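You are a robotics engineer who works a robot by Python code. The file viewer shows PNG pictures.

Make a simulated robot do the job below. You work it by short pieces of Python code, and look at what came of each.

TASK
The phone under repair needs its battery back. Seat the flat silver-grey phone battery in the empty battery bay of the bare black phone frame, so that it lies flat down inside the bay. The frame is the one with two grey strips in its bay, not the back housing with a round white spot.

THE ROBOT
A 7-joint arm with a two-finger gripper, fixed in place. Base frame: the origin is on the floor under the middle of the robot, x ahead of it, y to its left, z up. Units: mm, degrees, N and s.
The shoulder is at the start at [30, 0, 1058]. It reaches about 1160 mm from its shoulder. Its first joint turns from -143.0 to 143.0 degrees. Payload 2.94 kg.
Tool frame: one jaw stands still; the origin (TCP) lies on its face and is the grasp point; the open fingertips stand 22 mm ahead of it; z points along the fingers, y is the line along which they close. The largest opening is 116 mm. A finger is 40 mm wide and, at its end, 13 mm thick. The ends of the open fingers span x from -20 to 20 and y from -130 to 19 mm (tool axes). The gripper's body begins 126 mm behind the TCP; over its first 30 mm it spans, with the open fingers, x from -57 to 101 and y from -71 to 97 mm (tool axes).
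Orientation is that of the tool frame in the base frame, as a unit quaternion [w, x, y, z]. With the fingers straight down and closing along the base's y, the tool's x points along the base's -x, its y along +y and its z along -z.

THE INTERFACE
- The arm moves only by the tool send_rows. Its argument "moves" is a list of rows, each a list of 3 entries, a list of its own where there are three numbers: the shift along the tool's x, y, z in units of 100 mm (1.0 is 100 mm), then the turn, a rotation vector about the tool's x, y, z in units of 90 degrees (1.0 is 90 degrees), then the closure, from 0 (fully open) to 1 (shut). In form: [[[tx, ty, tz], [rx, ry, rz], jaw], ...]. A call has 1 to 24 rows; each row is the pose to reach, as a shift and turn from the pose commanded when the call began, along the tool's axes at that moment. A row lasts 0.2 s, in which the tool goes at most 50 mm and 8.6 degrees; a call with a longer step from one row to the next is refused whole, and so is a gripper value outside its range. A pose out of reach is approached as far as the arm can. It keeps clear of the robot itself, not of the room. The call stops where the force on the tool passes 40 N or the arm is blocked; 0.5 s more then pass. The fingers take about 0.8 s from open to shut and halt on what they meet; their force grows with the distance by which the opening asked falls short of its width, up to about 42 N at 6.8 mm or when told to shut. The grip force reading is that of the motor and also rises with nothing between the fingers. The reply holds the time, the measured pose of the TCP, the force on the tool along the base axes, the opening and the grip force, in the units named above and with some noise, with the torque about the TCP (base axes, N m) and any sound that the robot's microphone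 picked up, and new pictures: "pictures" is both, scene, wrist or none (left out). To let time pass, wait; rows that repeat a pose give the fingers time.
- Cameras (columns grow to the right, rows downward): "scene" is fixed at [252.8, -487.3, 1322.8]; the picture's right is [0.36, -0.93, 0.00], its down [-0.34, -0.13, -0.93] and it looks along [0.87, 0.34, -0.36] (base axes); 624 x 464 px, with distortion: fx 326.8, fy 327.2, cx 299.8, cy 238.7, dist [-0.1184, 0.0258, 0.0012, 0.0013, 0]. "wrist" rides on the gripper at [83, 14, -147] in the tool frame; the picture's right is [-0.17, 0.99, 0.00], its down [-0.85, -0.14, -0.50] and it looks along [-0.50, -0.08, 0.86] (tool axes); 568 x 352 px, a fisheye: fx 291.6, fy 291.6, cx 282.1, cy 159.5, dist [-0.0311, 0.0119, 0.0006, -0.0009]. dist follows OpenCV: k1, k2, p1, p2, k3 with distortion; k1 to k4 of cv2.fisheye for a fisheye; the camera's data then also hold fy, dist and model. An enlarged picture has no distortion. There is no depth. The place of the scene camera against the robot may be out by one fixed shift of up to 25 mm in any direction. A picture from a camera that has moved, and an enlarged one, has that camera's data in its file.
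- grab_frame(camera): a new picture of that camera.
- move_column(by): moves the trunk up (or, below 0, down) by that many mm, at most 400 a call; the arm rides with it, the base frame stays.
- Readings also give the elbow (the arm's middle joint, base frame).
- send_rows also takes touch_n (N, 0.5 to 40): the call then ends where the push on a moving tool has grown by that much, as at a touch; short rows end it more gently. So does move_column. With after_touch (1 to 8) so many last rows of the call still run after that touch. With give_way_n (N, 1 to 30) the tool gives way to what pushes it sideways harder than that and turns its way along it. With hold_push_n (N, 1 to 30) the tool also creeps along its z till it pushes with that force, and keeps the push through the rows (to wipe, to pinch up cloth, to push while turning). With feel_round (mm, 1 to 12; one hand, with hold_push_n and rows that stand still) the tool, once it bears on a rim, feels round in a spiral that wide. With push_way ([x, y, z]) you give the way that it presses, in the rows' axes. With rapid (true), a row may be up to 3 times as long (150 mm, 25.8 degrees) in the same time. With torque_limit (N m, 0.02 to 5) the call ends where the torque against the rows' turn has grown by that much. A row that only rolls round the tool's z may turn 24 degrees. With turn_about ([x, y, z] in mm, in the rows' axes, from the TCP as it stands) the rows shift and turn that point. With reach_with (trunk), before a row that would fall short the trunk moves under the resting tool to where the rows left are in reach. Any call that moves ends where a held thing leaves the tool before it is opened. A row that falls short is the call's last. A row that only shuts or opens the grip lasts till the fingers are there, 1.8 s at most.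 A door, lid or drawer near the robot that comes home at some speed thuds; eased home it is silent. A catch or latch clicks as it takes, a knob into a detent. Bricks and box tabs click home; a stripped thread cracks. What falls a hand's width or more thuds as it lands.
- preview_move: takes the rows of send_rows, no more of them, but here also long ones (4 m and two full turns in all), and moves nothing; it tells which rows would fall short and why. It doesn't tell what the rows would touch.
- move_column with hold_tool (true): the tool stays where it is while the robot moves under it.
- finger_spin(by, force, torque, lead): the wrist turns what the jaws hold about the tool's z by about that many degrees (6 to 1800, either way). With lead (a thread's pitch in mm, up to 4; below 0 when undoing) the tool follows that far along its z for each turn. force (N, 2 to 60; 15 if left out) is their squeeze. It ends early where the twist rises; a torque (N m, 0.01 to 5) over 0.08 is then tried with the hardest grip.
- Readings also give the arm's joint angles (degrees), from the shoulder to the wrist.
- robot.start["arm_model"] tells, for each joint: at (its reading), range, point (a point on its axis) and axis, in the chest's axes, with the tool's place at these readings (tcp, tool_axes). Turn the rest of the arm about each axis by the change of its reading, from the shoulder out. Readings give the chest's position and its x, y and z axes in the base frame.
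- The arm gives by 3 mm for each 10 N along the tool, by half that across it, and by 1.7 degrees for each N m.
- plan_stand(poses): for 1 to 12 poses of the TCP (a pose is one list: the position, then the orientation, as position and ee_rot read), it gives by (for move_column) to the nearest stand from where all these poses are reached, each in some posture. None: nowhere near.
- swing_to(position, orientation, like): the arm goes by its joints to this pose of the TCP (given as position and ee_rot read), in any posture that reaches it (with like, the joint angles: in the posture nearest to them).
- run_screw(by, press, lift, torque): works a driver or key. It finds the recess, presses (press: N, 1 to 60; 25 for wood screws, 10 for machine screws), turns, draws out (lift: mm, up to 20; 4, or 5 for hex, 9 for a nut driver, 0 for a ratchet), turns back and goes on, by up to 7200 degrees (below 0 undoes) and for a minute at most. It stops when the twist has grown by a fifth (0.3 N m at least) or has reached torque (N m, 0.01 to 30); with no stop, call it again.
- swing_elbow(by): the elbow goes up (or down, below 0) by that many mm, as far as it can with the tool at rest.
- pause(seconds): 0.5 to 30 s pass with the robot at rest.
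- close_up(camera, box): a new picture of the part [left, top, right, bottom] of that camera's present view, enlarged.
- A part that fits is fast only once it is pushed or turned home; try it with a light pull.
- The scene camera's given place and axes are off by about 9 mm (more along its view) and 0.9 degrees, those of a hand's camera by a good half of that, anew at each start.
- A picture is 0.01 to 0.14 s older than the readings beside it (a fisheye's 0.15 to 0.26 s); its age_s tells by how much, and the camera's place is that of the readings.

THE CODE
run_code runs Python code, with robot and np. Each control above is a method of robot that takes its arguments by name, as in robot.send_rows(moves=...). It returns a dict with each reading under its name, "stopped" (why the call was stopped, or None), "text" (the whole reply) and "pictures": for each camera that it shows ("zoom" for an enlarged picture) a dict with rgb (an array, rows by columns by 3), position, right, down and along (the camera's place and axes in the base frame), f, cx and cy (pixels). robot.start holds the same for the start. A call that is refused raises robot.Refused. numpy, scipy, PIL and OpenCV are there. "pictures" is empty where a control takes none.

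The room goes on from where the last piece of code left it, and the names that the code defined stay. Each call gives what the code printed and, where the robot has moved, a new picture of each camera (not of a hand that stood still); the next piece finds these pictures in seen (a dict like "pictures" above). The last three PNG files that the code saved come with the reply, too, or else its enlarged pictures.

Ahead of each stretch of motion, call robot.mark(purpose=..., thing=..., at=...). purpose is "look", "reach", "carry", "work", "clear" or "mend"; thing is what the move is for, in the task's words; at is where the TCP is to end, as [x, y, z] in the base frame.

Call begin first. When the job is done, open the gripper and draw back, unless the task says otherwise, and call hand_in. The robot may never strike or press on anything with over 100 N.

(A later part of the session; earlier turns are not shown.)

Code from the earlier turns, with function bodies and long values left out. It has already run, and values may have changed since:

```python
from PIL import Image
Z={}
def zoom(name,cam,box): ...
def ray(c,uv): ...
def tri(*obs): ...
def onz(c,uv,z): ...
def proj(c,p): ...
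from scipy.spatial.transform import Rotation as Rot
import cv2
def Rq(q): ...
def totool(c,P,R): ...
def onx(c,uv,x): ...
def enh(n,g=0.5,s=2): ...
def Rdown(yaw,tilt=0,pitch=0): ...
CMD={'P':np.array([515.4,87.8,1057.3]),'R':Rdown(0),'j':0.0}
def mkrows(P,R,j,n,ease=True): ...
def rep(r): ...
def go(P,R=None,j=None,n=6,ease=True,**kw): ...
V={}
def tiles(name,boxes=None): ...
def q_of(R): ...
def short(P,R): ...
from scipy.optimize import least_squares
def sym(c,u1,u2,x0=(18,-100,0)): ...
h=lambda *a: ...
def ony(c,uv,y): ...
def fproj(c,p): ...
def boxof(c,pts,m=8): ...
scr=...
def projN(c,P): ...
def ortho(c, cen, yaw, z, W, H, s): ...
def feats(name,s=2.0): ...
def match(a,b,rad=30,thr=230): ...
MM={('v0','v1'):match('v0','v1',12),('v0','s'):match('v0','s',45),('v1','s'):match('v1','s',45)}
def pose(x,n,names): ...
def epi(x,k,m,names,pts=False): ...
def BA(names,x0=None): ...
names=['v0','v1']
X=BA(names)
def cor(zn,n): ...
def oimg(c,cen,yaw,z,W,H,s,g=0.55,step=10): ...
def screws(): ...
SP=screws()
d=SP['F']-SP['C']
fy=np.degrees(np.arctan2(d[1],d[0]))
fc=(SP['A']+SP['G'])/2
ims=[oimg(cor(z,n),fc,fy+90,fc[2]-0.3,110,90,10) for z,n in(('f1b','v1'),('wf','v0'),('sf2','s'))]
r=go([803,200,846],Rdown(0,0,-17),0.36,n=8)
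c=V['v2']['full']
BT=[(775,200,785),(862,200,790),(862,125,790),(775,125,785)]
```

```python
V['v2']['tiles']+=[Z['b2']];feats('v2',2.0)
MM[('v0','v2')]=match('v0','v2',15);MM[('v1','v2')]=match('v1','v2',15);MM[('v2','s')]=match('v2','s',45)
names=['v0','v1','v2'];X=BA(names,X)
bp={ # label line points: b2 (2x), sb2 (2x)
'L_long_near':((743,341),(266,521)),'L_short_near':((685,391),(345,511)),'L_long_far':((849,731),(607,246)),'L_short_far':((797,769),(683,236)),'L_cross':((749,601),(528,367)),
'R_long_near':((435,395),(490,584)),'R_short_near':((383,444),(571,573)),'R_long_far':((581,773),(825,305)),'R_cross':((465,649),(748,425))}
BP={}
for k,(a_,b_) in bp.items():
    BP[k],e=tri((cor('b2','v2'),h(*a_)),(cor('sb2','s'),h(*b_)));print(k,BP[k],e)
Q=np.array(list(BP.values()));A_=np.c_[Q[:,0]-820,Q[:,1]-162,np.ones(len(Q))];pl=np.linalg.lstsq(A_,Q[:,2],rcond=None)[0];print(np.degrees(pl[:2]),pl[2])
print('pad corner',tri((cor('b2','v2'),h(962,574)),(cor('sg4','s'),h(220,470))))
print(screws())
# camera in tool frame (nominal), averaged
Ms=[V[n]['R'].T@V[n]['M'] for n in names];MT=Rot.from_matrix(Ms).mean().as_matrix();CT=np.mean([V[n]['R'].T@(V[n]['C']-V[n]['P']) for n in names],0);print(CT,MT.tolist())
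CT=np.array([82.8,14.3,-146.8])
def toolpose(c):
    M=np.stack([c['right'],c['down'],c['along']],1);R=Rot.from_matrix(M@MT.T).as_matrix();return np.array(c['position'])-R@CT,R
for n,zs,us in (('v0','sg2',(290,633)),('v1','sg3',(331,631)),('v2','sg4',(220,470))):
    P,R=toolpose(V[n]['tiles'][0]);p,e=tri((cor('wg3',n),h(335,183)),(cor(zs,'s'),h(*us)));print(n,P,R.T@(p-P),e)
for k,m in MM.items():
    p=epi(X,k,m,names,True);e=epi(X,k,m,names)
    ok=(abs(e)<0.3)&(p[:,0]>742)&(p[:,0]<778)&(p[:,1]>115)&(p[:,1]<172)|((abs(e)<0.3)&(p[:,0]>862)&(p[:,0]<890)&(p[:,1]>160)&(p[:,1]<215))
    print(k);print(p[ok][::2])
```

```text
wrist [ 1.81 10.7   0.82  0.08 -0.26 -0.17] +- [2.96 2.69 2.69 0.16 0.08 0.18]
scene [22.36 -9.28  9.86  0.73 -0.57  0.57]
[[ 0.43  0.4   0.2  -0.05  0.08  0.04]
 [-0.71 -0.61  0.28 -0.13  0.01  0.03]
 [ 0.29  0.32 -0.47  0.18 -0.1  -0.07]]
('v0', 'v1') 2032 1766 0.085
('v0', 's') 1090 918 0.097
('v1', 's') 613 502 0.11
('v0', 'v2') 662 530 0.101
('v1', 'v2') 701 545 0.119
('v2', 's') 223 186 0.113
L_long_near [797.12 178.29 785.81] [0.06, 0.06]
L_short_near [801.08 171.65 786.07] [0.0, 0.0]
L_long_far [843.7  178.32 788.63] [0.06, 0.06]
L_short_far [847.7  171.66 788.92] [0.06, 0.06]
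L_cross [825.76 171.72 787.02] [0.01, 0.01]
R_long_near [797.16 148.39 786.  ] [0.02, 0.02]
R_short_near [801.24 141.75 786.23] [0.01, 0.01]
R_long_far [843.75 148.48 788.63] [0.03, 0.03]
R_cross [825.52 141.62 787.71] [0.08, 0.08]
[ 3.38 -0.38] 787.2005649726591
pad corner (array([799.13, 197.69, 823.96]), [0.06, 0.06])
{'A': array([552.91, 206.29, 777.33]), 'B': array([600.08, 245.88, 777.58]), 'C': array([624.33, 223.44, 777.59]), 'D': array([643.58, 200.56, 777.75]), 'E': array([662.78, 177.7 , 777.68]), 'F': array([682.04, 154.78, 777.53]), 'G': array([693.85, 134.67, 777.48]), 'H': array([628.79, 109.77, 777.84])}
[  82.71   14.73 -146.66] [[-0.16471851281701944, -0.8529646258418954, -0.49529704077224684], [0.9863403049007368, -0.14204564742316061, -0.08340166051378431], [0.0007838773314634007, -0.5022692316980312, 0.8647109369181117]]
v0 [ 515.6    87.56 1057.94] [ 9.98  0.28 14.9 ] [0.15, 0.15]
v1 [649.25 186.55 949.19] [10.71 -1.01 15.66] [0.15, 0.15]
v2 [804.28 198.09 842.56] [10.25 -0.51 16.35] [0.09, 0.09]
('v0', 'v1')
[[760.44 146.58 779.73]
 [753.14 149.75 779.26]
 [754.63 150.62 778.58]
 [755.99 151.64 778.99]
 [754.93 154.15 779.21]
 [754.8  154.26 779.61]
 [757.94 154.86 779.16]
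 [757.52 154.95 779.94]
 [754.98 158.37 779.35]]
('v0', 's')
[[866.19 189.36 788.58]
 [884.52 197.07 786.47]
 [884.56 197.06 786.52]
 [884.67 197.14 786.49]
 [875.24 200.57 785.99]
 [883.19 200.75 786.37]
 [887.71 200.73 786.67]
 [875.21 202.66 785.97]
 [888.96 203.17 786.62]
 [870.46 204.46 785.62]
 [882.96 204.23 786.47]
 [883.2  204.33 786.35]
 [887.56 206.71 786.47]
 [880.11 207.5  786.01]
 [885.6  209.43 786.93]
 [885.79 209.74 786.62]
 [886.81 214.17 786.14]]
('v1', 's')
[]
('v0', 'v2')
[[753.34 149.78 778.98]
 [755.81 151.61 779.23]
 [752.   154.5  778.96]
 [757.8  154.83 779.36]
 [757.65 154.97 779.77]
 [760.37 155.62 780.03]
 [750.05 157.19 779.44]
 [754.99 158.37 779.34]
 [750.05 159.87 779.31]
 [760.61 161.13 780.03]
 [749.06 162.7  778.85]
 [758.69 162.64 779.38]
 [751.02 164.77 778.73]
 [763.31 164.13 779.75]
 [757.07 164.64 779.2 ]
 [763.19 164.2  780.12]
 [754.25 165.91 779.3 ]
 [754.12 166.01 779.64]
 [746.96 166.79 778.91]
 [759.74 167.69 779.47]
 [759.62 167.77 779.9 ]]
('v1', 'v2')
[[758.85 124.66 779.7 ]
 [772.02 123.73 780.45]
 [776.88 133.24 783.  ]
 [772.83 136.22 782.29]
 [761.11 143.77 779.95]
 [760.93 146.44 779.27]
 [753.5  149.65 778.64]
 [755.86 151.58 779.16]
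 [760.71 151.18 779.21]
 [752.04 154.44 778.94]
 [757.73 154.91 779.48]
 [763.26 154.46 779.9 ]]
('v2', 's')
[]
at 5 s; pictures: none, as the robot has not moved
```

```python
def corx(x,zn,n):
    c=dict(Z[zn] if isinstance(zn,str) else zn);C,M=pose(x,n,names);c['position']=C;c['right'],c['down'],c['along']=M.T;return c
def toolx(x,n):
    i=names.index(n);d=x[12+6*i:18+6*i];v=V[n]
    C=v['C']+v['M']@d[:3];M=v['M']@Rot.from_rotvec(d[3:],degrees=True).as_matrix();R=M@MT.T
    return C-R@CT,R
FO=[('v0','sg2',(290,633),(558,513)),('v1','sg3',(331,631),(526,508)),('v2','sg4',(220,470),(346,341))]
def BA(names,x0):
    sig=np.r_[[3]*3,[0.4]*3,[20]*3,[0.8]*3,np.tile([0.3]*3+[0.07]*3,len(names))]
    x=np.zeros(len(sig));x[:len(x0)]=x0
    for sc in (2,0.5,0.2):
        def f(x):
            rs=[x/sig]
            for k,m in MM.items():
                b=np.linalg.norm(pose(x,k[0],names)[0]-pose(x,k[1],names)[0]);b0=np.linalg.norm(V[k[0]]['C']-V[k[1]]['C'])
                e=epi(x,k,m,names)/sc*b0/b;rs.append(np.sign(e)*np.sqrt(np.log1p(e*e))*sc/0.3)
            for n,zs,u1,u2 in FO:
                P,R=toolx(x,n);cs=corx(x,zs,'s')
                rs.append((proj(cs,P+R@[19,0,21])-h(*u1))/1.2);rs.append((proj(cs,P+R@[-19,0,21])-h(*u2))/1.2)
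            P,R=toolx(x,'v0');rs.append((proj(corx(x,'wg3','v0'),P+R@[19,0,21])-h(335,183))/3)
            return np.concatenate(rs)
        s=least_squares(f,x);x=s.x
    print('wrist',x[:6]);print('scene',x[6:12]);print(x[12:].reshape(-1,6));print(s.fun[-14:])
    for k,m in MM.items():
        e=epi(x,k,m,names);print(k,len(m),(abs(e)<0.5).sum(),round(float(np.median(abs(e))),3))
    return x
X=BA(names,X)
for k,(a_,b_) in bp.items():
    BP[k],e=tri((cor('b2','v2'),h(*a_)),(cor('sb2','s'),h(*b_)));print(k,BP[k],e)
Q=np.array([v for k,v in BP.items() if k!='L_cross']);A_=np.c_[Q[:,0]-810,Q[:,1]-162,np.ones(len(Q))];pl=np.linalg.lstsq(A_,Q[:,2],rcond=None)[0];print(np.degrees(pl[:2]),pl[2])
nb=np.array([-pl[0],-pl[1],1]);nb/=np.linalg.norm(nb);pb=np.array([810,162,pl[2]])
def onpl(c,uv,p,n):
    o,d=ray(c,uv);return o+d*((p-o)@n)/(d@n)
for uv in [(199,330),(858,207),(476,932),(948,620),(340,650),(940,862),(520,265)]: print(uv,onpl(cor('b2','v2'),h(*uv),pb-0.5*nb,nb))
PP=[]
for k,m in MM.items():
    p=epi(X,k,m,names,True);e=epi(X,k,m,names)
    ok=(abs(e)<0.3)&(p[:,0]>732)&(p[:,0]<755)&(p[:,1]>115)&(p[:,1]<172)|((abs(e)<0.3)&(p[:,0]>860)&(p[:,0]<882)&(p[:,1]>160)&(p[:,1]<215))
    PP.append(p[ok])
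PP=np.vstack(PP);dd=(PP-pb)@nb;print('phone below battery top',np.median(dd[PP[:,0]<800]),np.median(dd[PP[:,0]>800]))
print(screws())
P2,R2=toolx(X,'v2');print(P2,Rot.from_matrix(Rdown(0).T@R2).as_euler('xyz',degrees=True))
j2=totool(cor('j2','v2'),P2,R2);s4=totool(cor('sg4','s'),P2,R2)
print('pad root',sym(j2,h(484,668),h(716,1113)));print('pad tip',sym(j2,h(629,386),h(822,745)));print('ridge tip',sym(j2,h(657,400),h(809,724)));print('jaw',sym(j2,h(650,295),h(856,765)))
print('pad root tri',tri((j2,h(484,668)),(s4,h(421,360))))
for uv in [(545,541),(575,530),(510,520),(503,490)]:print(uv,onx(s4,h(*uv),19),onx(s4,h(*uv),20))
for uv in [(706,378),(700,400)]:print(uv,onx(s4,h(*uv),-19))
for uv in [(570,261),(610,268),(650,295),(695,335)]:print(uv,onx(j2,h(*uv),19),onx(j2,h(*uv),17))
```

```text
wrist [ 0.81  2.56 -0.05  0.19 -0.33  0.22]
scene [23.64 -0.86 -2.78  0.67 -0.36  0.93]
[[-0.05 -0.11 -0.59 -0.01  0.12  0.03]
 [-0.33 -0.43  0.41 -0.1   0.01  0.01]
 [ 0.37  0.43  0.29  0.19 -0.13 -0.09]]
[-3.14  3.56  6.53 -3.63 -2.57  2.71  5.09 -4.77 -4.77  2.08  1.48 -5.69
  0.04 -4.93]
('v0', 'v1') 2032 1764 0.086
('v0', 's') 1090 917 0.099
('v1', 's') 613 501 0.111
('v0', 'v2') 662 529 0.107
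('v1', 'v2') 701 545 0.122
('v2', 's') 223 186 0.117
L_long_near [792.02 178.32 777.81] [0.07, 0.07]
L_short_near [795.99 171.58 778.04] [0.02, 0.02]
L_long_far [839.13 178.07 780.55] [0.07, 0.07]
L_short_far [843.13 171.31 780.8 ] [0.07, 0.07]
L_cross [820.95 171.5  778.94] [0.02, 0.02]
R_long_near [791.9  148.1  777.88] [0.04, 0.04]
R_short_near [795.99 141.36 778.08] [0.02, 0.02]
R_long_far [839.01 147.91 780.42] [0.02, 0.02]
R_cross [820.54 141.09 779.51] [0.06, 0.06]
[ 3.26 -0.01] 778.8678563593659
(199, 330) [781.59 128.76 776.76]
(858, 207) [781.28 191.78 776.73]
(476, 932) [859.85 128.65 781.21]
(948, 620) [827.21 191.33 779.34]
(340, 650) [818.6  128.07 778.86]
(940, 862) [860.03 184.13 781.21]
(520, 265) [780.96 160.08 776.71]
phone below battery top -4.060265617679472 -4.507065643193403
{'A': array([545.31, 208.1 , 769.94]), 'B': array([593.21, 247.82, 770.25]), 'C': array([617.59, 225.  , 770.11]), 'D': array([636.92, 201.76, 770.12]), 'E': array([656.2 , 178.54, 769.92]), 'F': array([675.54, 155.27, 769.63]), 'G': array([687.37, 134.87, 769.47]), 'H': array([621.45, 110.09, 769.88])}
[804.39 198.07 842.28] [  0.02 -16.11   0.17]
pad root (array([ 15.02, -72.69, -27.12]), array([ 0.7 , -0.36, -0.77,  0.39]))
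pad tip (array([ 14.04, -79.93,   8.37]), array([ 6.  , -2.72, -6.47,  2.94]))
ridge tip (array([ 12.38, -79.67,   8.94]), array([ 1.12, -0.51, -1.2 ,  0.54]))
jaw (array([ 17.96, -79.4 ,  12.17]), array([-0.62,  0.27,  0.68, -0.3 ]))
pad root tri (array([ 14.7 , -73.09, -26.76]), [0.11, 0.11])
(545, 541) [ 19.   -86.04  13.43] [ 20.   -87.73  11.73]
(575, 530) [ 19.  -96.    7.3] [ 20.   -97.67   5.62]
(510, 520) [ 19.   -79.68   9.56] [ 20.   -81.39   7.87]
(503, 490) [ 19.   -82.53   0.44] [ 20.   -84.23  -1.23]
(706, 378) [-19.   -94.02   9.09]
(700, 400) [-19.   -89.2   16.59]
(570, 261) [ 19.   -86.62  17.67] [ 17.   -89.91  23.07]
(610, 268) [ 19.   -82.88  15.29] [ 17.   -86.05  20.61]
(650, 295) [ 19.   -77.82   9.63] [ 17.   -80.83  14.76]
(695, 335) [ 19.   -71.88   2.19] [ 17.   -74.69   7.07]
at 5 s; pictures: none, as the robot has not moved
```

```python
PADW,PADZ=18.0,21.5
def BA(names,x0):
    sig=np.r_[[3]*3,[0.4]*3,[20]*3,[0.8]*3,np.tile([0.3]*3+[0.07]*3,len(names))]
    x=np.zeros(len(sig));x[:len(x0)]=x0
    for sc in (2,0.5,0.2):
        def f(x):
            rs=[x/sig]
            for k,m in MM.items():
                b=np.linalg.norm(pose(x,k[0],names)[0]-pose(x,k[1],names)[0]);b0=np.linalg.norm(V[k[0]]['C']-V[k[1]]['C'])
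                e=epi(x,k,m,names)/sc*b0/b;rs.append(np.sign(e)*np.sqrt(np.log1p(e*e))*sc/0.3)
            for n,zs,u1,u2 in FO:
                P,R=toolx(x,n);cs=corx(x,zs,'s')
                rs.append((proj(cs,P+R@[PADW,0,PADZ])-h(*u1))/1.2);rs.append((proj(cs,P+R@[-PADW,0,PADZ])-h(*u2))/1.2)
            P,R=toolx(x,'v0');rs.append((proj(corx(x,'wg3','v0'),P+R@[PADW,0,PADZ])-h(335,183))/3)
            return np.concatenate(rs)
        s=least_squares(f,x);x=s.x
    print('wrist',x[:6]);print('scene',x[6:12]);print(x[12:].reshape(-1,6));print(s.fun[-14:])
    return x
PADW,PADZ=17.2,21.5
X=BA(names,X)
for k,(a_,b_) in bp.items():
    BP[k],e=tri((cor('b2','v2'),h(*a_)),(cor('sb2','s'),h(*b_)))
Q=np.array([v for k,v in BP.items() if k!='L_cross']);A_=np.c_[Q[:,0]-810,Q[:,1]-162,np.ones(len(Q))];pl=np.linalg.lstsq(A_,Q[:,2],rcond=None)[0];print(np.degrees(pl[:2]),pl[2])
nb=np.array([-pl[0],-pl[1],1]);nb/=np.linalg.norm(nb);pb=np.array([810,162,pl[2]])
for uv in [(199,330),(858,207),(476,932),(948,620),(340,650),(940,862),(520,265)]: print(uv,onpl(cor('b2','v2'),h(*uv),pb-0.5*nb,nb))
SP=screws();print(np.linalg.norm(SP['F']-SP['C']),SP['D'])
P2,R2=toolx(X,'v2');print(P2,Rot.from_matrix(Rdown(0).T@R2).as_euler('xyz',degrees=True))
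j2=totool(cor('j2','v2'),P2,R2);s4=totool(cor('sg4','s'),P2,R2)
for uv in [(220,470),(346,341),(21,139),(157,12)]:print(uv,ony(s4,h(*uv),0))
g3=totool(cor('wg3','v2'),P2,R2)
print('body tip',tri((g3,h(357,157)),(s4,h(212,472))),tri((g3,h(505,140)),(s4,h(184,462))))
print('pad root',sym(j2,h(484,668),h(716,1113)));print('jaw',sym(j2,h(650,295),h(856,765)))
zoom('sg5','scene',[140,302,172,322])
def overlay(zn,c,pts,s=2,g=0.45):
    im=(255*(Z[zn]['rgb']/255.)**g).astype(np.uint8);im=cv2.resize(im,None,fx=s,fy=s,interpolation=cv2.INTER_CUBIC)
    for line,col in pts:
        u=(projN(c,np.array(line,float))+0.5)*s-0.5
        cv2.polylines(im,[np.round(u*8).astype(np.int32)],False,col,1,cv2.LINE_AA,3)
    Image.fromarray(im).save(zn+'_o.png')
rect=lambda w,y0,y1,z:[(w,y0,z),(w,y1,z),(-w,y1,z),(-w,y0,z),(w,y0,z)]
L=[(rect(18,0,10,22),(255,0,0)),(rect(18,-81,-92,16),(255,0,0)),(rect(18,-81,-92,12),(0,255,0))]
overlay('sg5',totool(cor('sg5','s'),P2,R2),L);overlay('j2',j2,L)
```

```text
wrist [ 1.45  2.38  1.18  0.08 -0.33 -0.09]
scene [22.87 -2.31  0.95  0.71 -0.48  0.62]
[[ 0.08  0.2  -0.25 -0.04  0.08  0.05]
 [-0.42 -0.54  0.43 -0.11 -0.    0.03]
 [ 0.34  0.34 -0.13  0.18 -0.1  -0.08]]
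[ 1.26  1.28  0.29 -0.49  0.71  0.66  0.6  -1.27 -2.42  0.25 -1.24 -1.74
 -0.57 -1.25]
[ 3.39 -0.21] 778.9768058997789
(199, 330) [782.51 129.24 776.97]
(858, 207) [781.95 192.09 776.71]
(476, 932) [860.53 129.45 781.58]
(948, 620) [827.75 191.83 779.42]
(340, 650) [819.41 128.71 779.15]
(940, 862) [860.5  184.79 781.38]
(520, 265) [781.76 160.47 776.81]
90.45941470211557 [637.89 201.44 769.79]
[804.07 198.17 842.53] [ -0.01 -16.13   0.17]
(220, 470) [16.2   0.   22.51]
(346, 341) [-17.32   0.    22.86]
(21, 139) [ 15.28   0.   -65.45]
(157, 12) [-17.73   0.   -65.58]
body tip (array([17.26,  1.27, 22.61]), [0.26, 0.26]) (array([16.94,  8.66, 22.46]), [0.31, 0.31])
pad root (array([ 14.84, -70.88, -28.07]), array([ 1.08, -0.55, -1.19,  0.61]))
jaw (array([ 17.71, -77.5 ,  10.46]), array([-0.2 ,  0.09,  0.22, -0.1 ]))
sg5 13.22 times; it has an f, cx and cy of its own {'f': 4320.8, 'cx': 2275.0, 'cy': -768.0} (458, 624, 3)
at 5 s; pictures: sg5_o.png, j2_o.png
```

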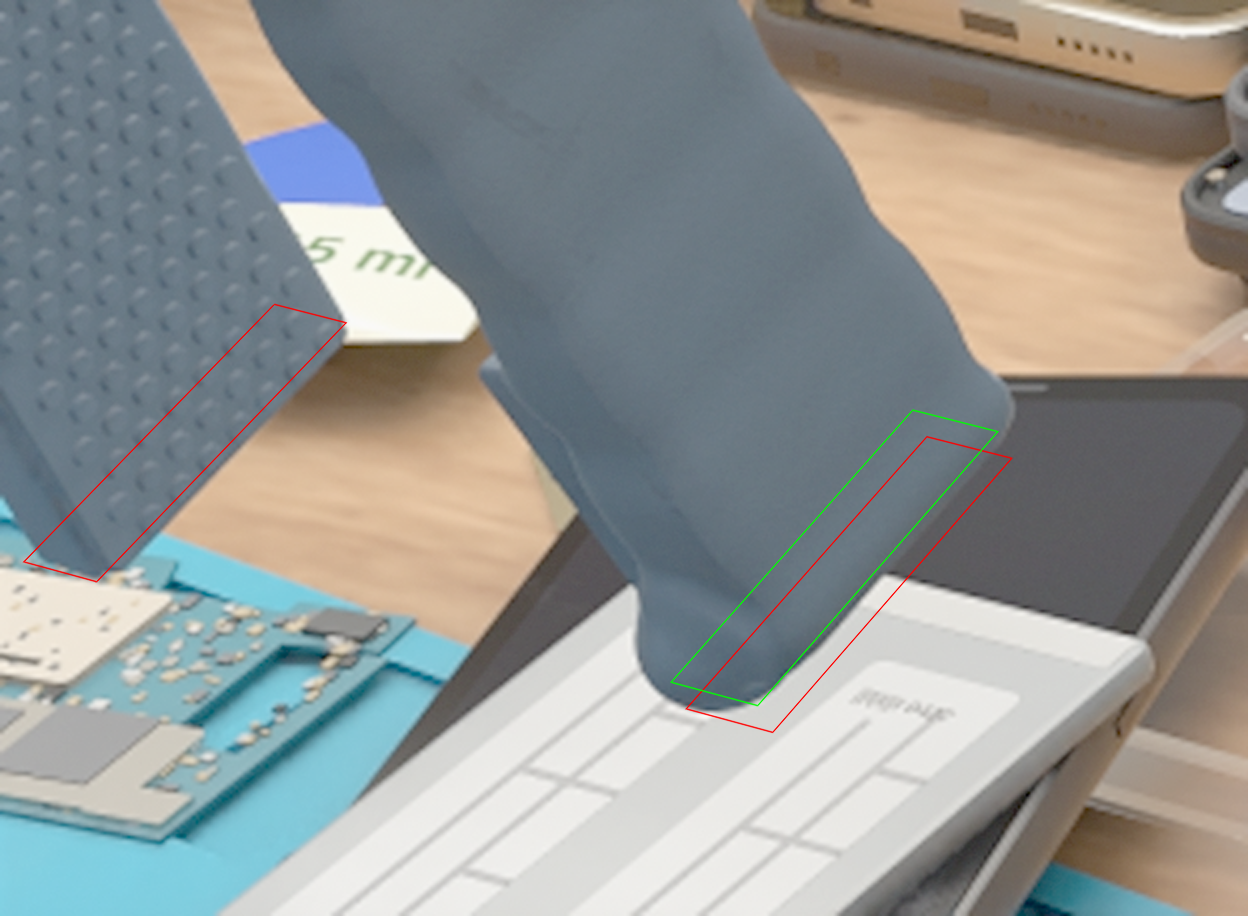

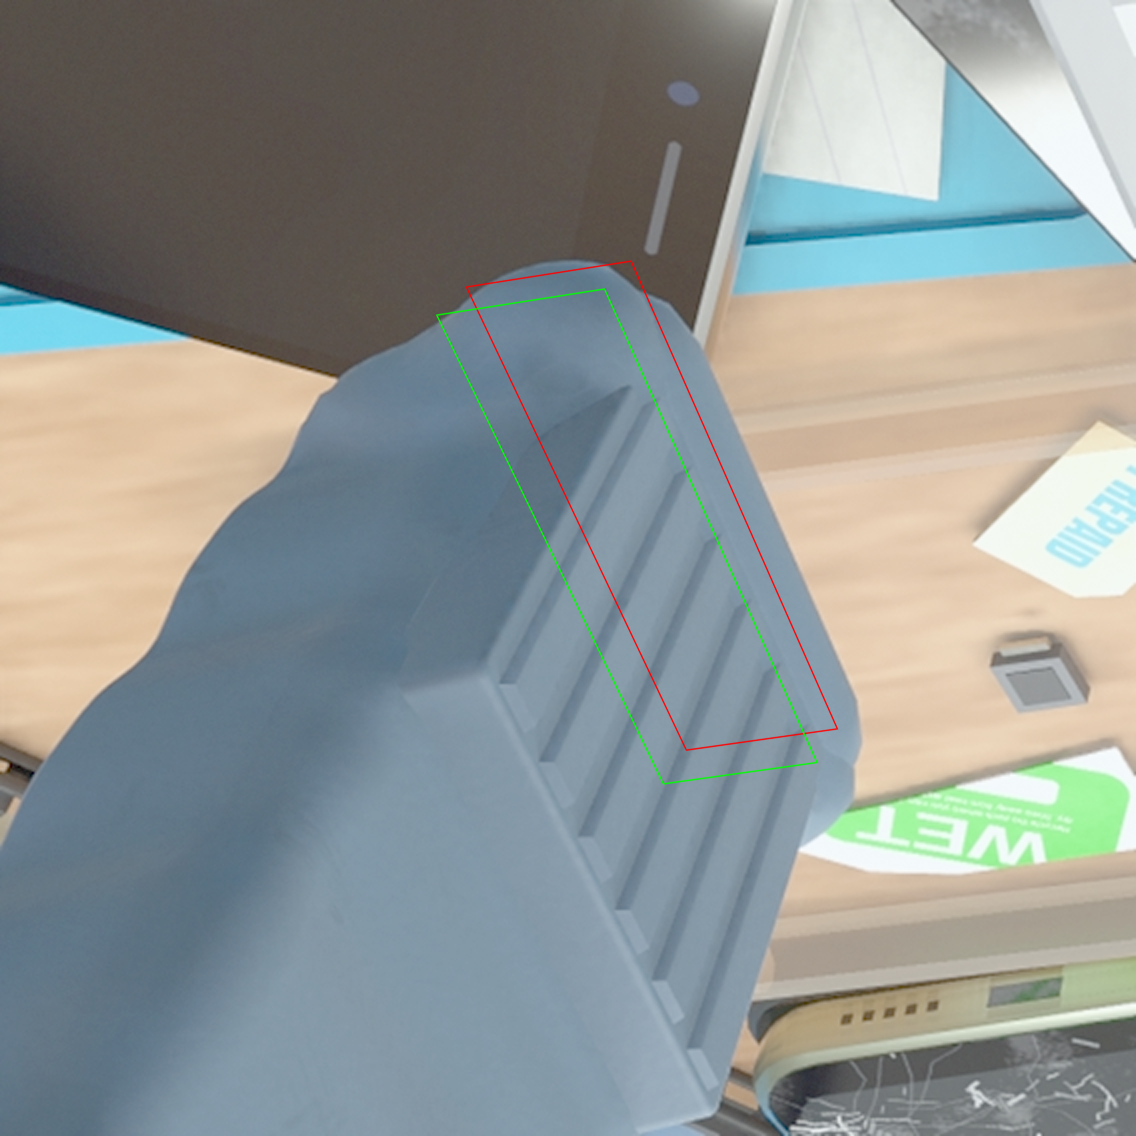

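```python
def meas():
    return toolpose(robot.grab_frame(camera='wrist')['pictures']['wrist'])
def sync():
    CMD['P'],CMD['R']=meas()
e_b=np.array([1,0,pl[0]]);e_b/=np.linalg.norm(e_b)
Rg=Rot.from_rotvec(e_b*4.5,degrees=True).as_matrix()@Rdown(0,0,-16.8)
TIP=np.array([17,0,22.5])
Pg=np.array([805,194.5,781.5])-Rg@TIP;print(Pg)
sync()
print(short(Pg+[3,0,-10],Rg))
r=go(Pg,Rg,0.40,n=6)
def snap(n,boxes=None):
    tiles(n,boxes);feats(n)
def locate(n,refs):
    # pose of a new hand view from the known scene points
    from scipy.spatial import cKDTree
    names2=names+[n];ms={(a,n):match(a,n,15 if a!='s' else 45) for a in refs}
    def f(d):
        x=np.r_[X,d];rs=[d/np.array([1]*3+[0.25]*3)]
        for k,m in ms.items():
            e=epi(x,k,m,names2)/0.2;rs.append(np.sign(e)*np.sqrt(np.log1p(e*e)))
        return np.concatenate(rs)
    d=least_squares(f,np.zeros(6)).x;print(n,d,{k:len(m) for k,m in ms.items()})
    MM.update(ms);names.append(n);return np.r_[X,d]
snap('v3');X=locate('v3',['v0','v1','s'])
P3,R3=toolx(X,'v3');print(P3,P3+R3@TIP,Rot.from_matrix(Rg.T@R3).as_rotvec(degrees=True))
zoom('b3','wrist',[140,85,310,205]);enh('b3',0.6)
zoom('sg6','scene',[138,308,178,340]);enh('sg6')
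```

```text
[814.78 192.47 807.87]
0
{'stopped': None, 't': 6.7, 'position': [814.5, 192.8, 808.9], 'ee_rot': [0.151, 0.001, 0.988, 0.039], 'ft_force': [0.0, 0.8, 0.0], 'wrist_torque': [0.01, 0.0, -0.01], 'opening': 68.9, 'gripper_force': 0.1, 'joint angles': [-12.3, 31.1, -1.0, 3.0, -0.3, 18.8, 14.7]}
v3 [ 0.18 -0.31  1.25 -0.07  0.09 -0.08] {('v0', 'v3'): 527, ('v1', 'v3'): 454, ('s', 'v3'): 336}
[815.08 192.27 807.6 ] [805.69 194.21 781.08] [ 0.1  -0.82 -0.21]
b3 3.01 times; it has an f, cx and cy of its own {'f': 877.9, 'cx': 481.6, 'cy': 334.5} (568, 568, 3)
sg6 13.22 times; it has an f, cx and cy of its own {'f': 4320.8, 'cx': 2252.0, 'cy': -934.8} (458, 624, 3)
at 7 s; pictures: scene, wrist, b3_e.png, sg6_e.png
```

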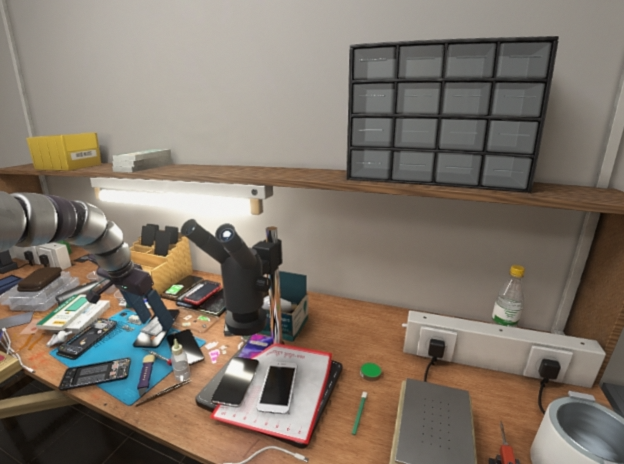

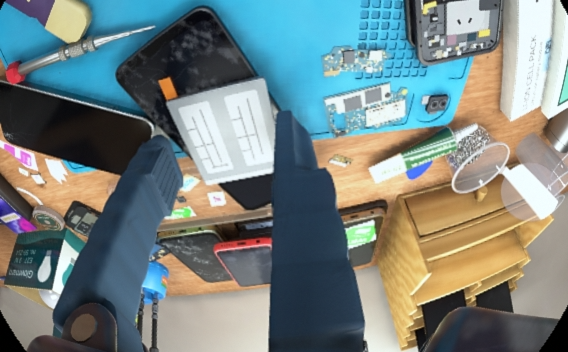

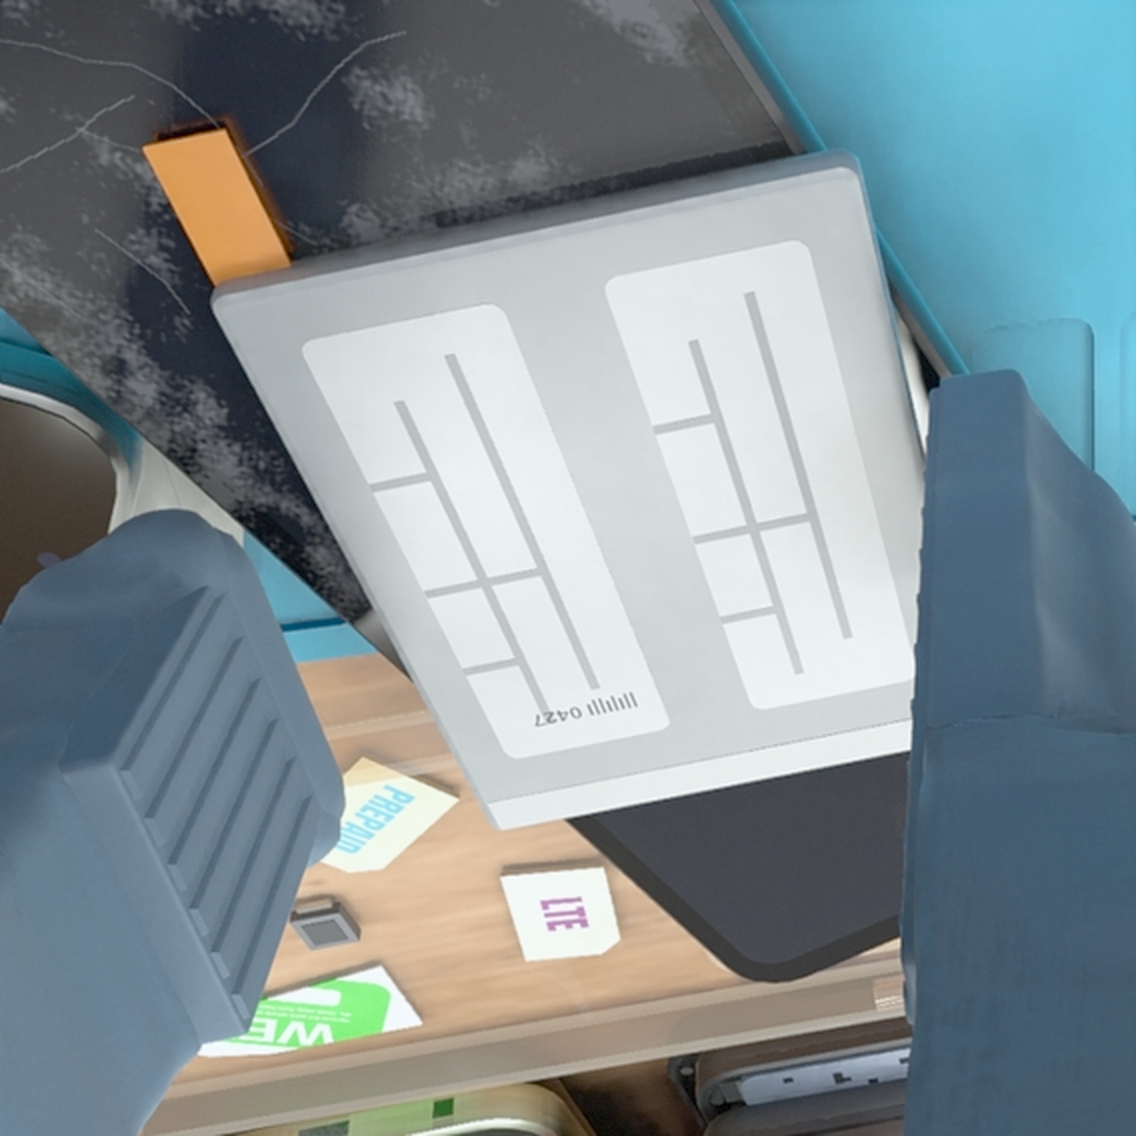

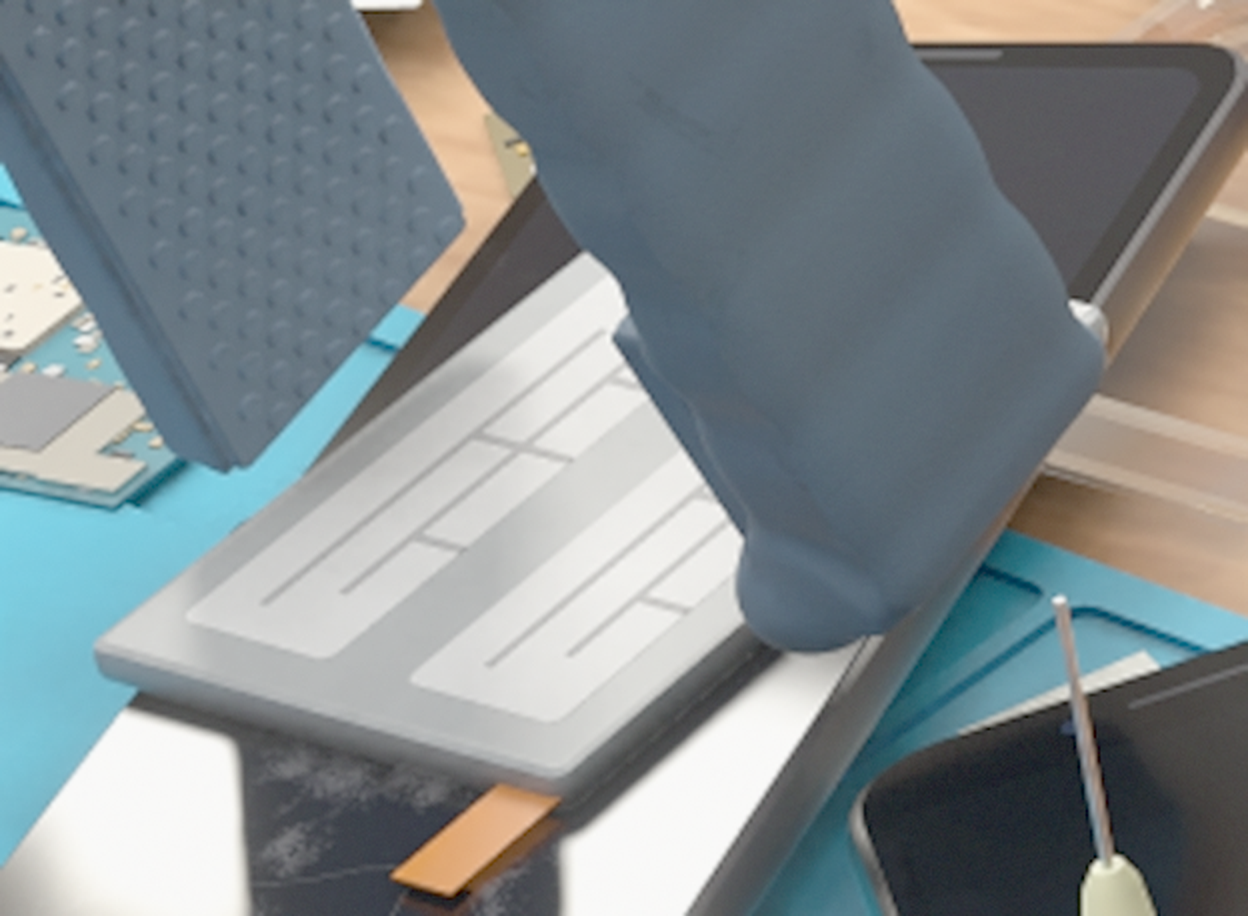

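```python
print(tri((cor('b3','v3'),h(931,390)),(cor('sg6','s'),h(241,467))))
r=go(CMD['P']+[0,0,-8.0],n=8,ease=False,touch_n=2.5)
print(r['text'])
snap('v4');X=locate('v4',['v0','v1','s'])
P4,R4=toolx(X,'v4');print(P4,P4+R4@TIP,Rot.from_matrix(Rg.T@R4).as_rotvec(degrees=True))
zoom('b4','wrist',[140,85,310,205]);enh('b4',0.6)
zoom('sg7','scene',[138,308,178,340]);enh('sg7')
```

```text
(array([805.67, 194.3 , 782.01]), [0.03, 0.03])
{'stopped': None, 't': 8.7, 'position': [814.8, 192.9, 800.7], 'ee_rot': [0.151, 0.001, 0.988, 0.039], 'ft_force': [-0.5, -0.2, 1.2], 'wrist_torque': [-0.12, 0.04, -0.02], 'opening': 68.9, 'gripper_force': 0.6, 'joint angles': [-12.4, 31.5, -1.0, 2.7, -0.5, 18.9, 14.8]}
t: 8.7
position: [814.8, 192.9, 800.7]
ee_rot: [0.151, 0.001, 0.988, 0.039]
ft_force: [-0.5, -0.2, 1.2]
wrist_torque: [-0.12, 0.04, -0.02]
opening: 68.9
gripper_force: 0.6
joint angles: [-12.4, 31.5, -1.0, 2.7, -0.5, 18.9, 14.8]
elbow: [522.3, 119.6, 1182.7]
joints allow a turn about the tool's z of: [160.0, -190.0]
trunk travel left (down, up): [-236.0, 254.0]
chest position: [2.7, 0.5, 1141.7]
chest axes: [[1.0, 0.0, -0.0025], [0.0, 1.0, -0.0007], [0.0025, 0.0007, 1.0]]
v4 [ 0.53 -0.5   1.27  0.01 -0.   -0.03] {('v0', 'v4'): 525, ('v1', 'v4'): 471, ('s', 'v4'): 347}
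[815.26 193.08 801.05] [805.9  195.03 774.52] [ 0.08 -0.89 -0.21]
b4 3.01 times; it has an f, cx and cy of its own {'f': 877.9, 'cx': 481.6, 'cy': 334.5} (568, 568, 3)
sg7 13.22 times; it has an f, cx and cy of its own {'f': 4320.8, 'cx': 2252.0, 'cy': -934.8} (458, 624, 3)
at 9 s; pictures: scene, wrist, b4_e.png, sg7_e.png
```

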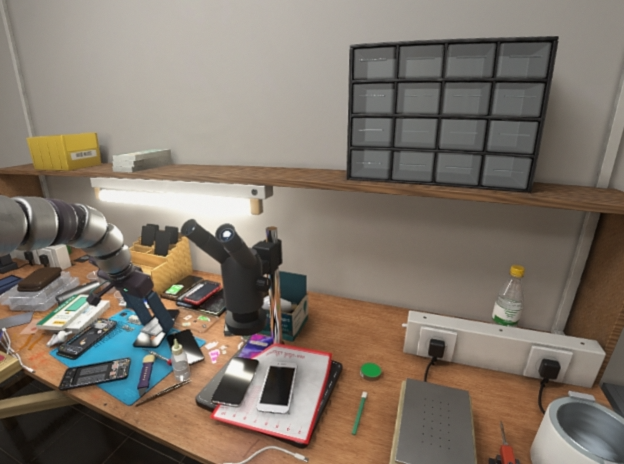

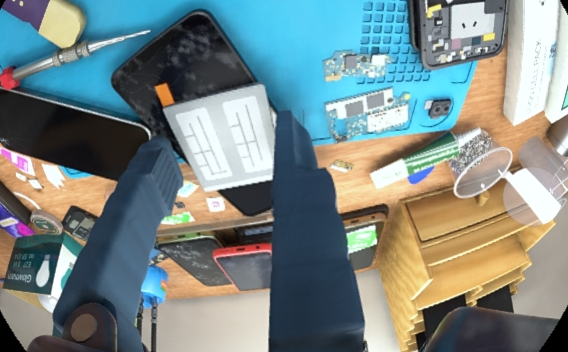

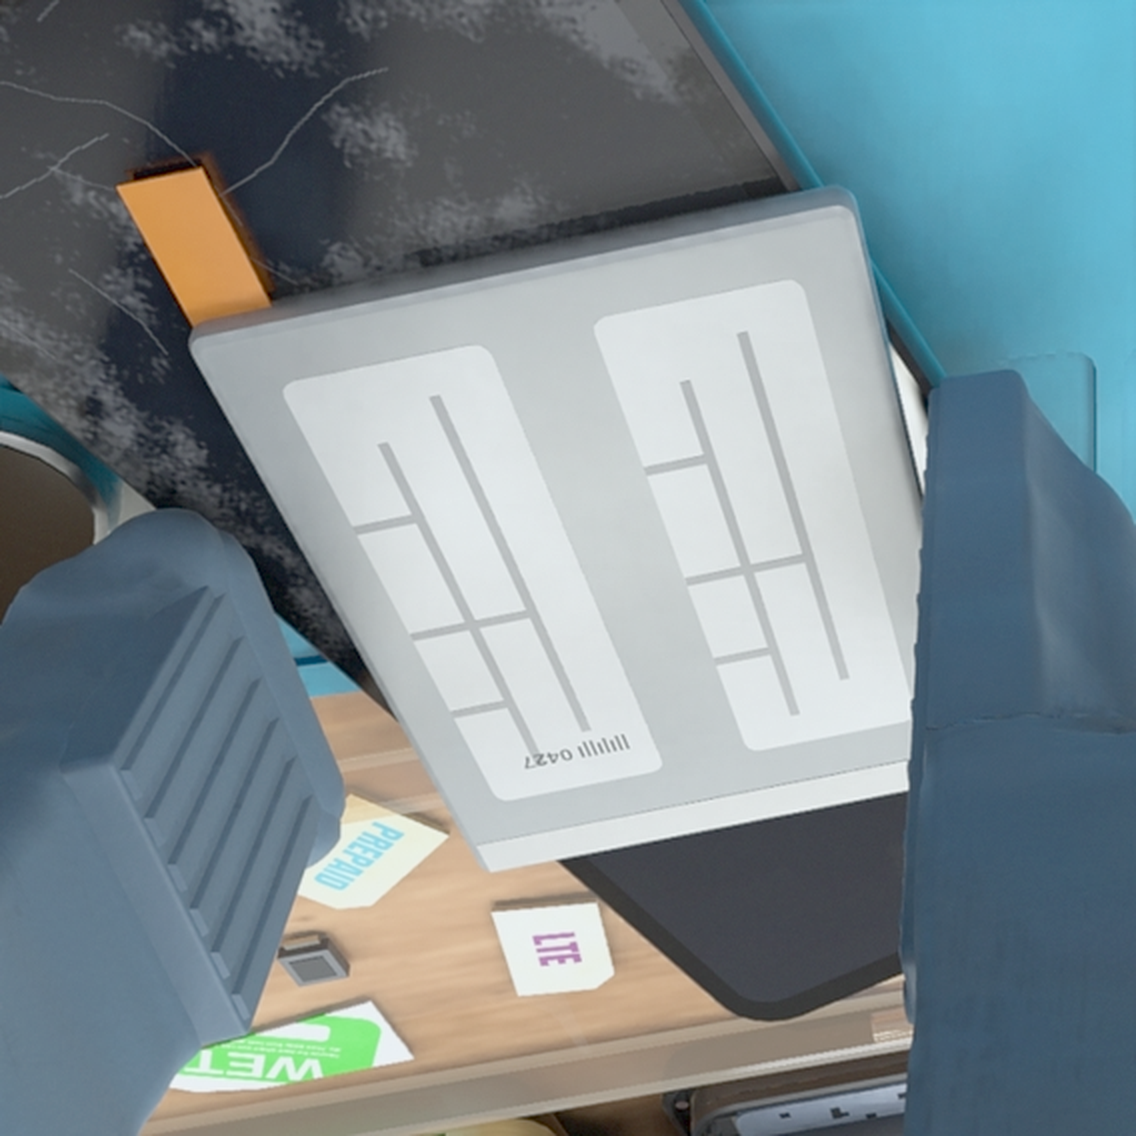

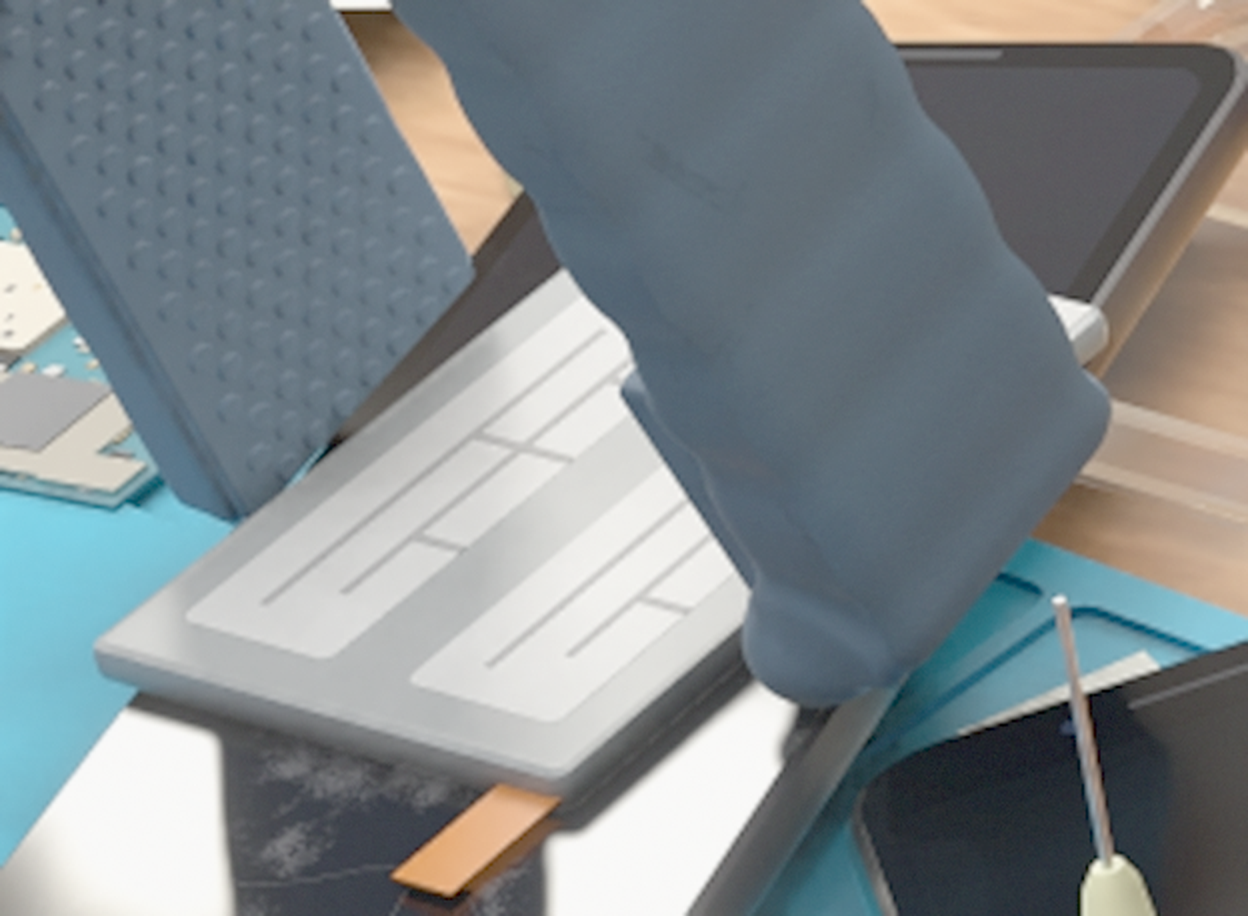

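```python
Pn=CMD['P']+[0,-2.2,0]
rows=mkrows(Pn,CMD['R'],0.515,4,False);rows+=[rows[-1]]*2
r=robot.send_rows(moves=rows);CMD.update(P=Pn,j=0.515);rep(r);print(r['text'])
zoom('b5','wrist',[140,85,310,205]);enh('b5',0.6)
zoom('sg8','scene',[138,308,178,340]);enh('sg8')
```

```text
{'stopped': None, 't': 10.5, 'position': [815.0, 191.0, 802.3], 'ee_rot': [0.151, 0.002, 0.988, 0.036], 'ft_force': [0.2, 1.4, 2.1], 'wrist_torque': [-0.06, -0.05, 0.01], 'opening': 60.6, 'gripper_force': 25.9, 'joint angles': [-12.2, 31.5, -1.0, 2.7, -0.4, 18.9, 14.6]}
t: 10.5
position: [815.0, 191.0, 802.3]
ee_rot: [0.151, 0.002, 0.988, 0.036]
ft_force: [0.2, 1.4, 2.1]
mean force: [-0.39, 0.3, 2.44]
wrist_torque: [-0.06, -0.05, 0.01]
opening: 60.6
gripper_force: 25.9
joint angles: [-12.2, 31.5, -1.0, 2.7, -0.4, 18.9, 14.6]
elbow: [519.2, 118.3, 1180.6]
joints allow a turn about the tool's z of: [160.0, -190.0]
trunk travel left (down, up): [-236.0, 254.0]
chest position: [2.5, 0.5, 1141.7]
chest axes: [[1.0, 0.0, -0.0024], [0.0, 1.0, -0.0007], [0.0024, 0.0007, 1.0]]
b5 3.01 times; it has an f, cx and cy of its own {'f': 877.9, 'cx': 481.6, 'cy': 334.5} (568, 568, 3)
sg8 13.22 times; it has an f, cx and cy of its own {'f': 4320.8, 'cx': 2252.0, 'cy': -934.8} (458, 624, 3)
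at 11 s; pictures: scene, wrist, b5_e.png, sg8_e.png
```

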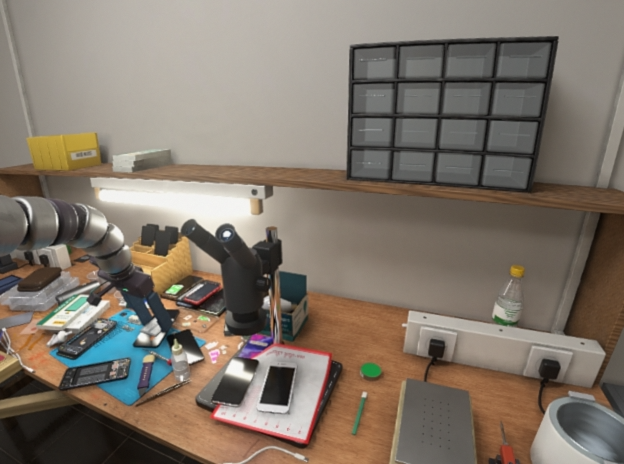

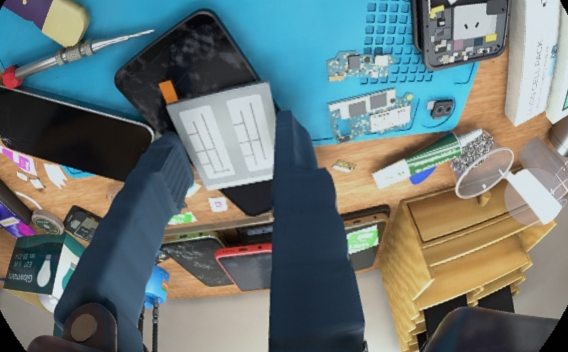

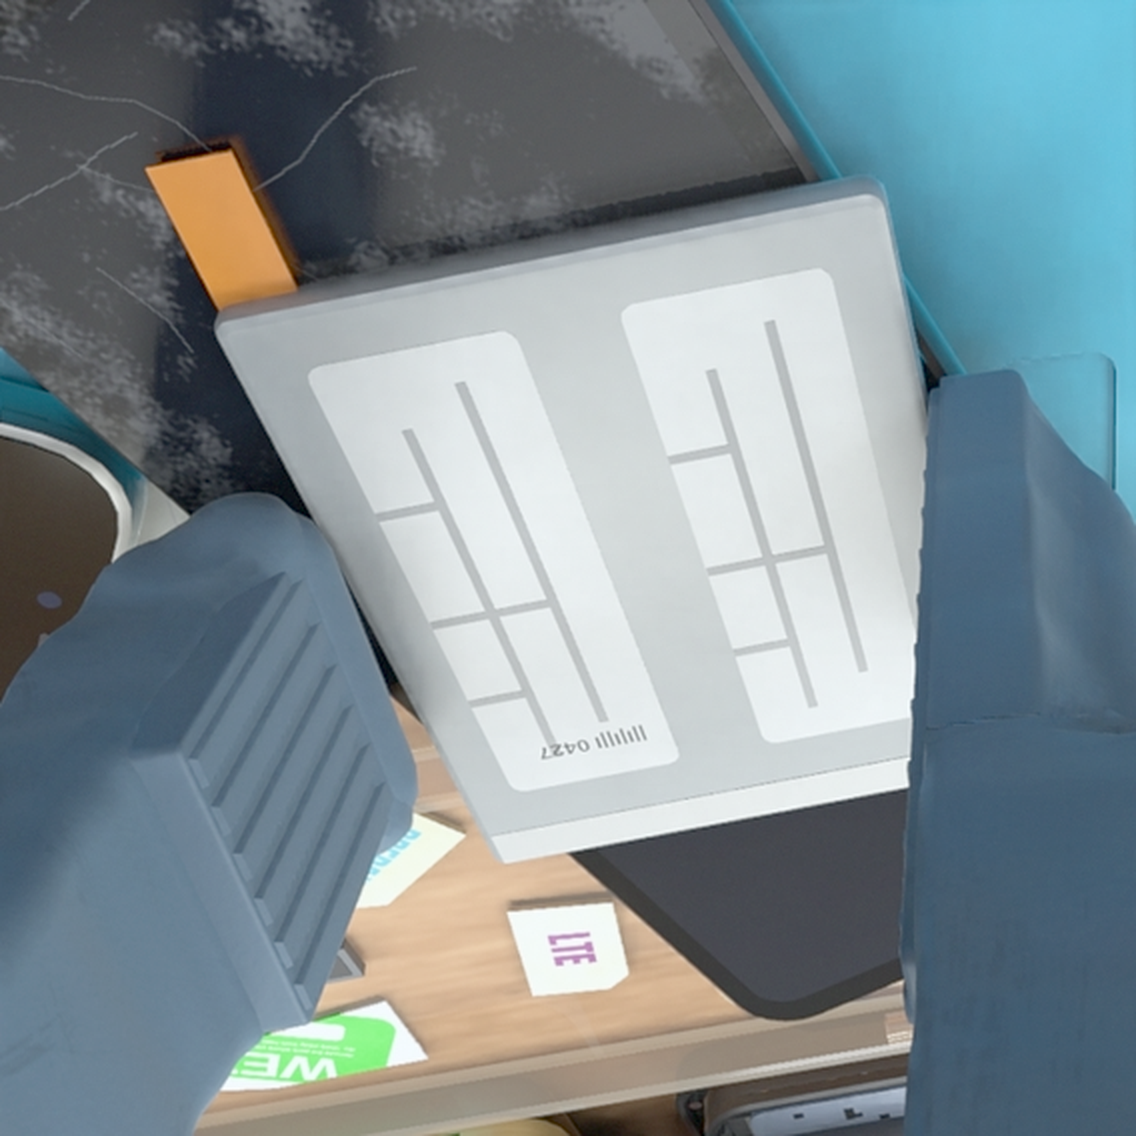

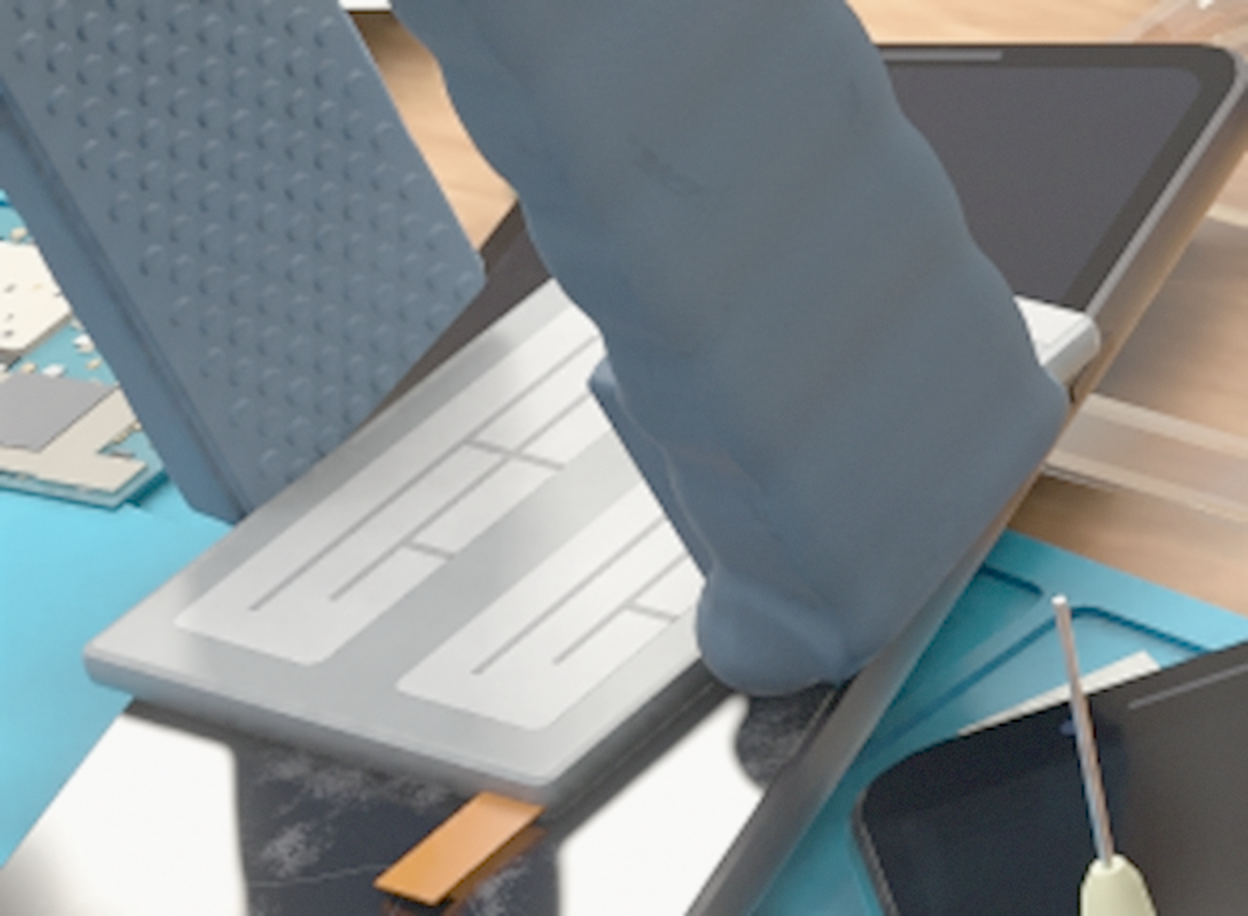

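```python
robot.mark(purpose='carry',thing='phone battery',at=[590,160,797])
r=go(CMD['P']+[-5,0,18],n=4)
zoom('b6','wrist',[140,85,310,205]);enh('b6',0.6)
zoom('sg9','scene',[135,303,175,335]);enh('sg9')
```

```text
{'stopped': None, 't': 11.6, 'position': [808.7, 190.8, 819.6], 'ee_rot': [0.151, 0.002, 0.988, 0.037], 'ft_force': [0.2, 0.2, -0.5], 'wrist_torque': [0.0, 0.02, 0.02], 'opening': 60.6, 'gripper_force': 25.8, 'joint angles': [-12.0, 30.0, -1.2, 4.2, -0.2, 18.3, 14.8]}
b6 3.01 times; it has an f, cx and cy of its own {'f': 877.9, 'cx': 481.6, 'cy': 334.5} (568, 568, 3)
sg9 13.22 times; it has an f, cx and cy of its own {'f': 4320.8, 'cx': 2293.4, 'cy': -866.7} (458, 624, 3)
at 12 s; pictures: scene, wrist, b6_e.png, sg9_e.png
```

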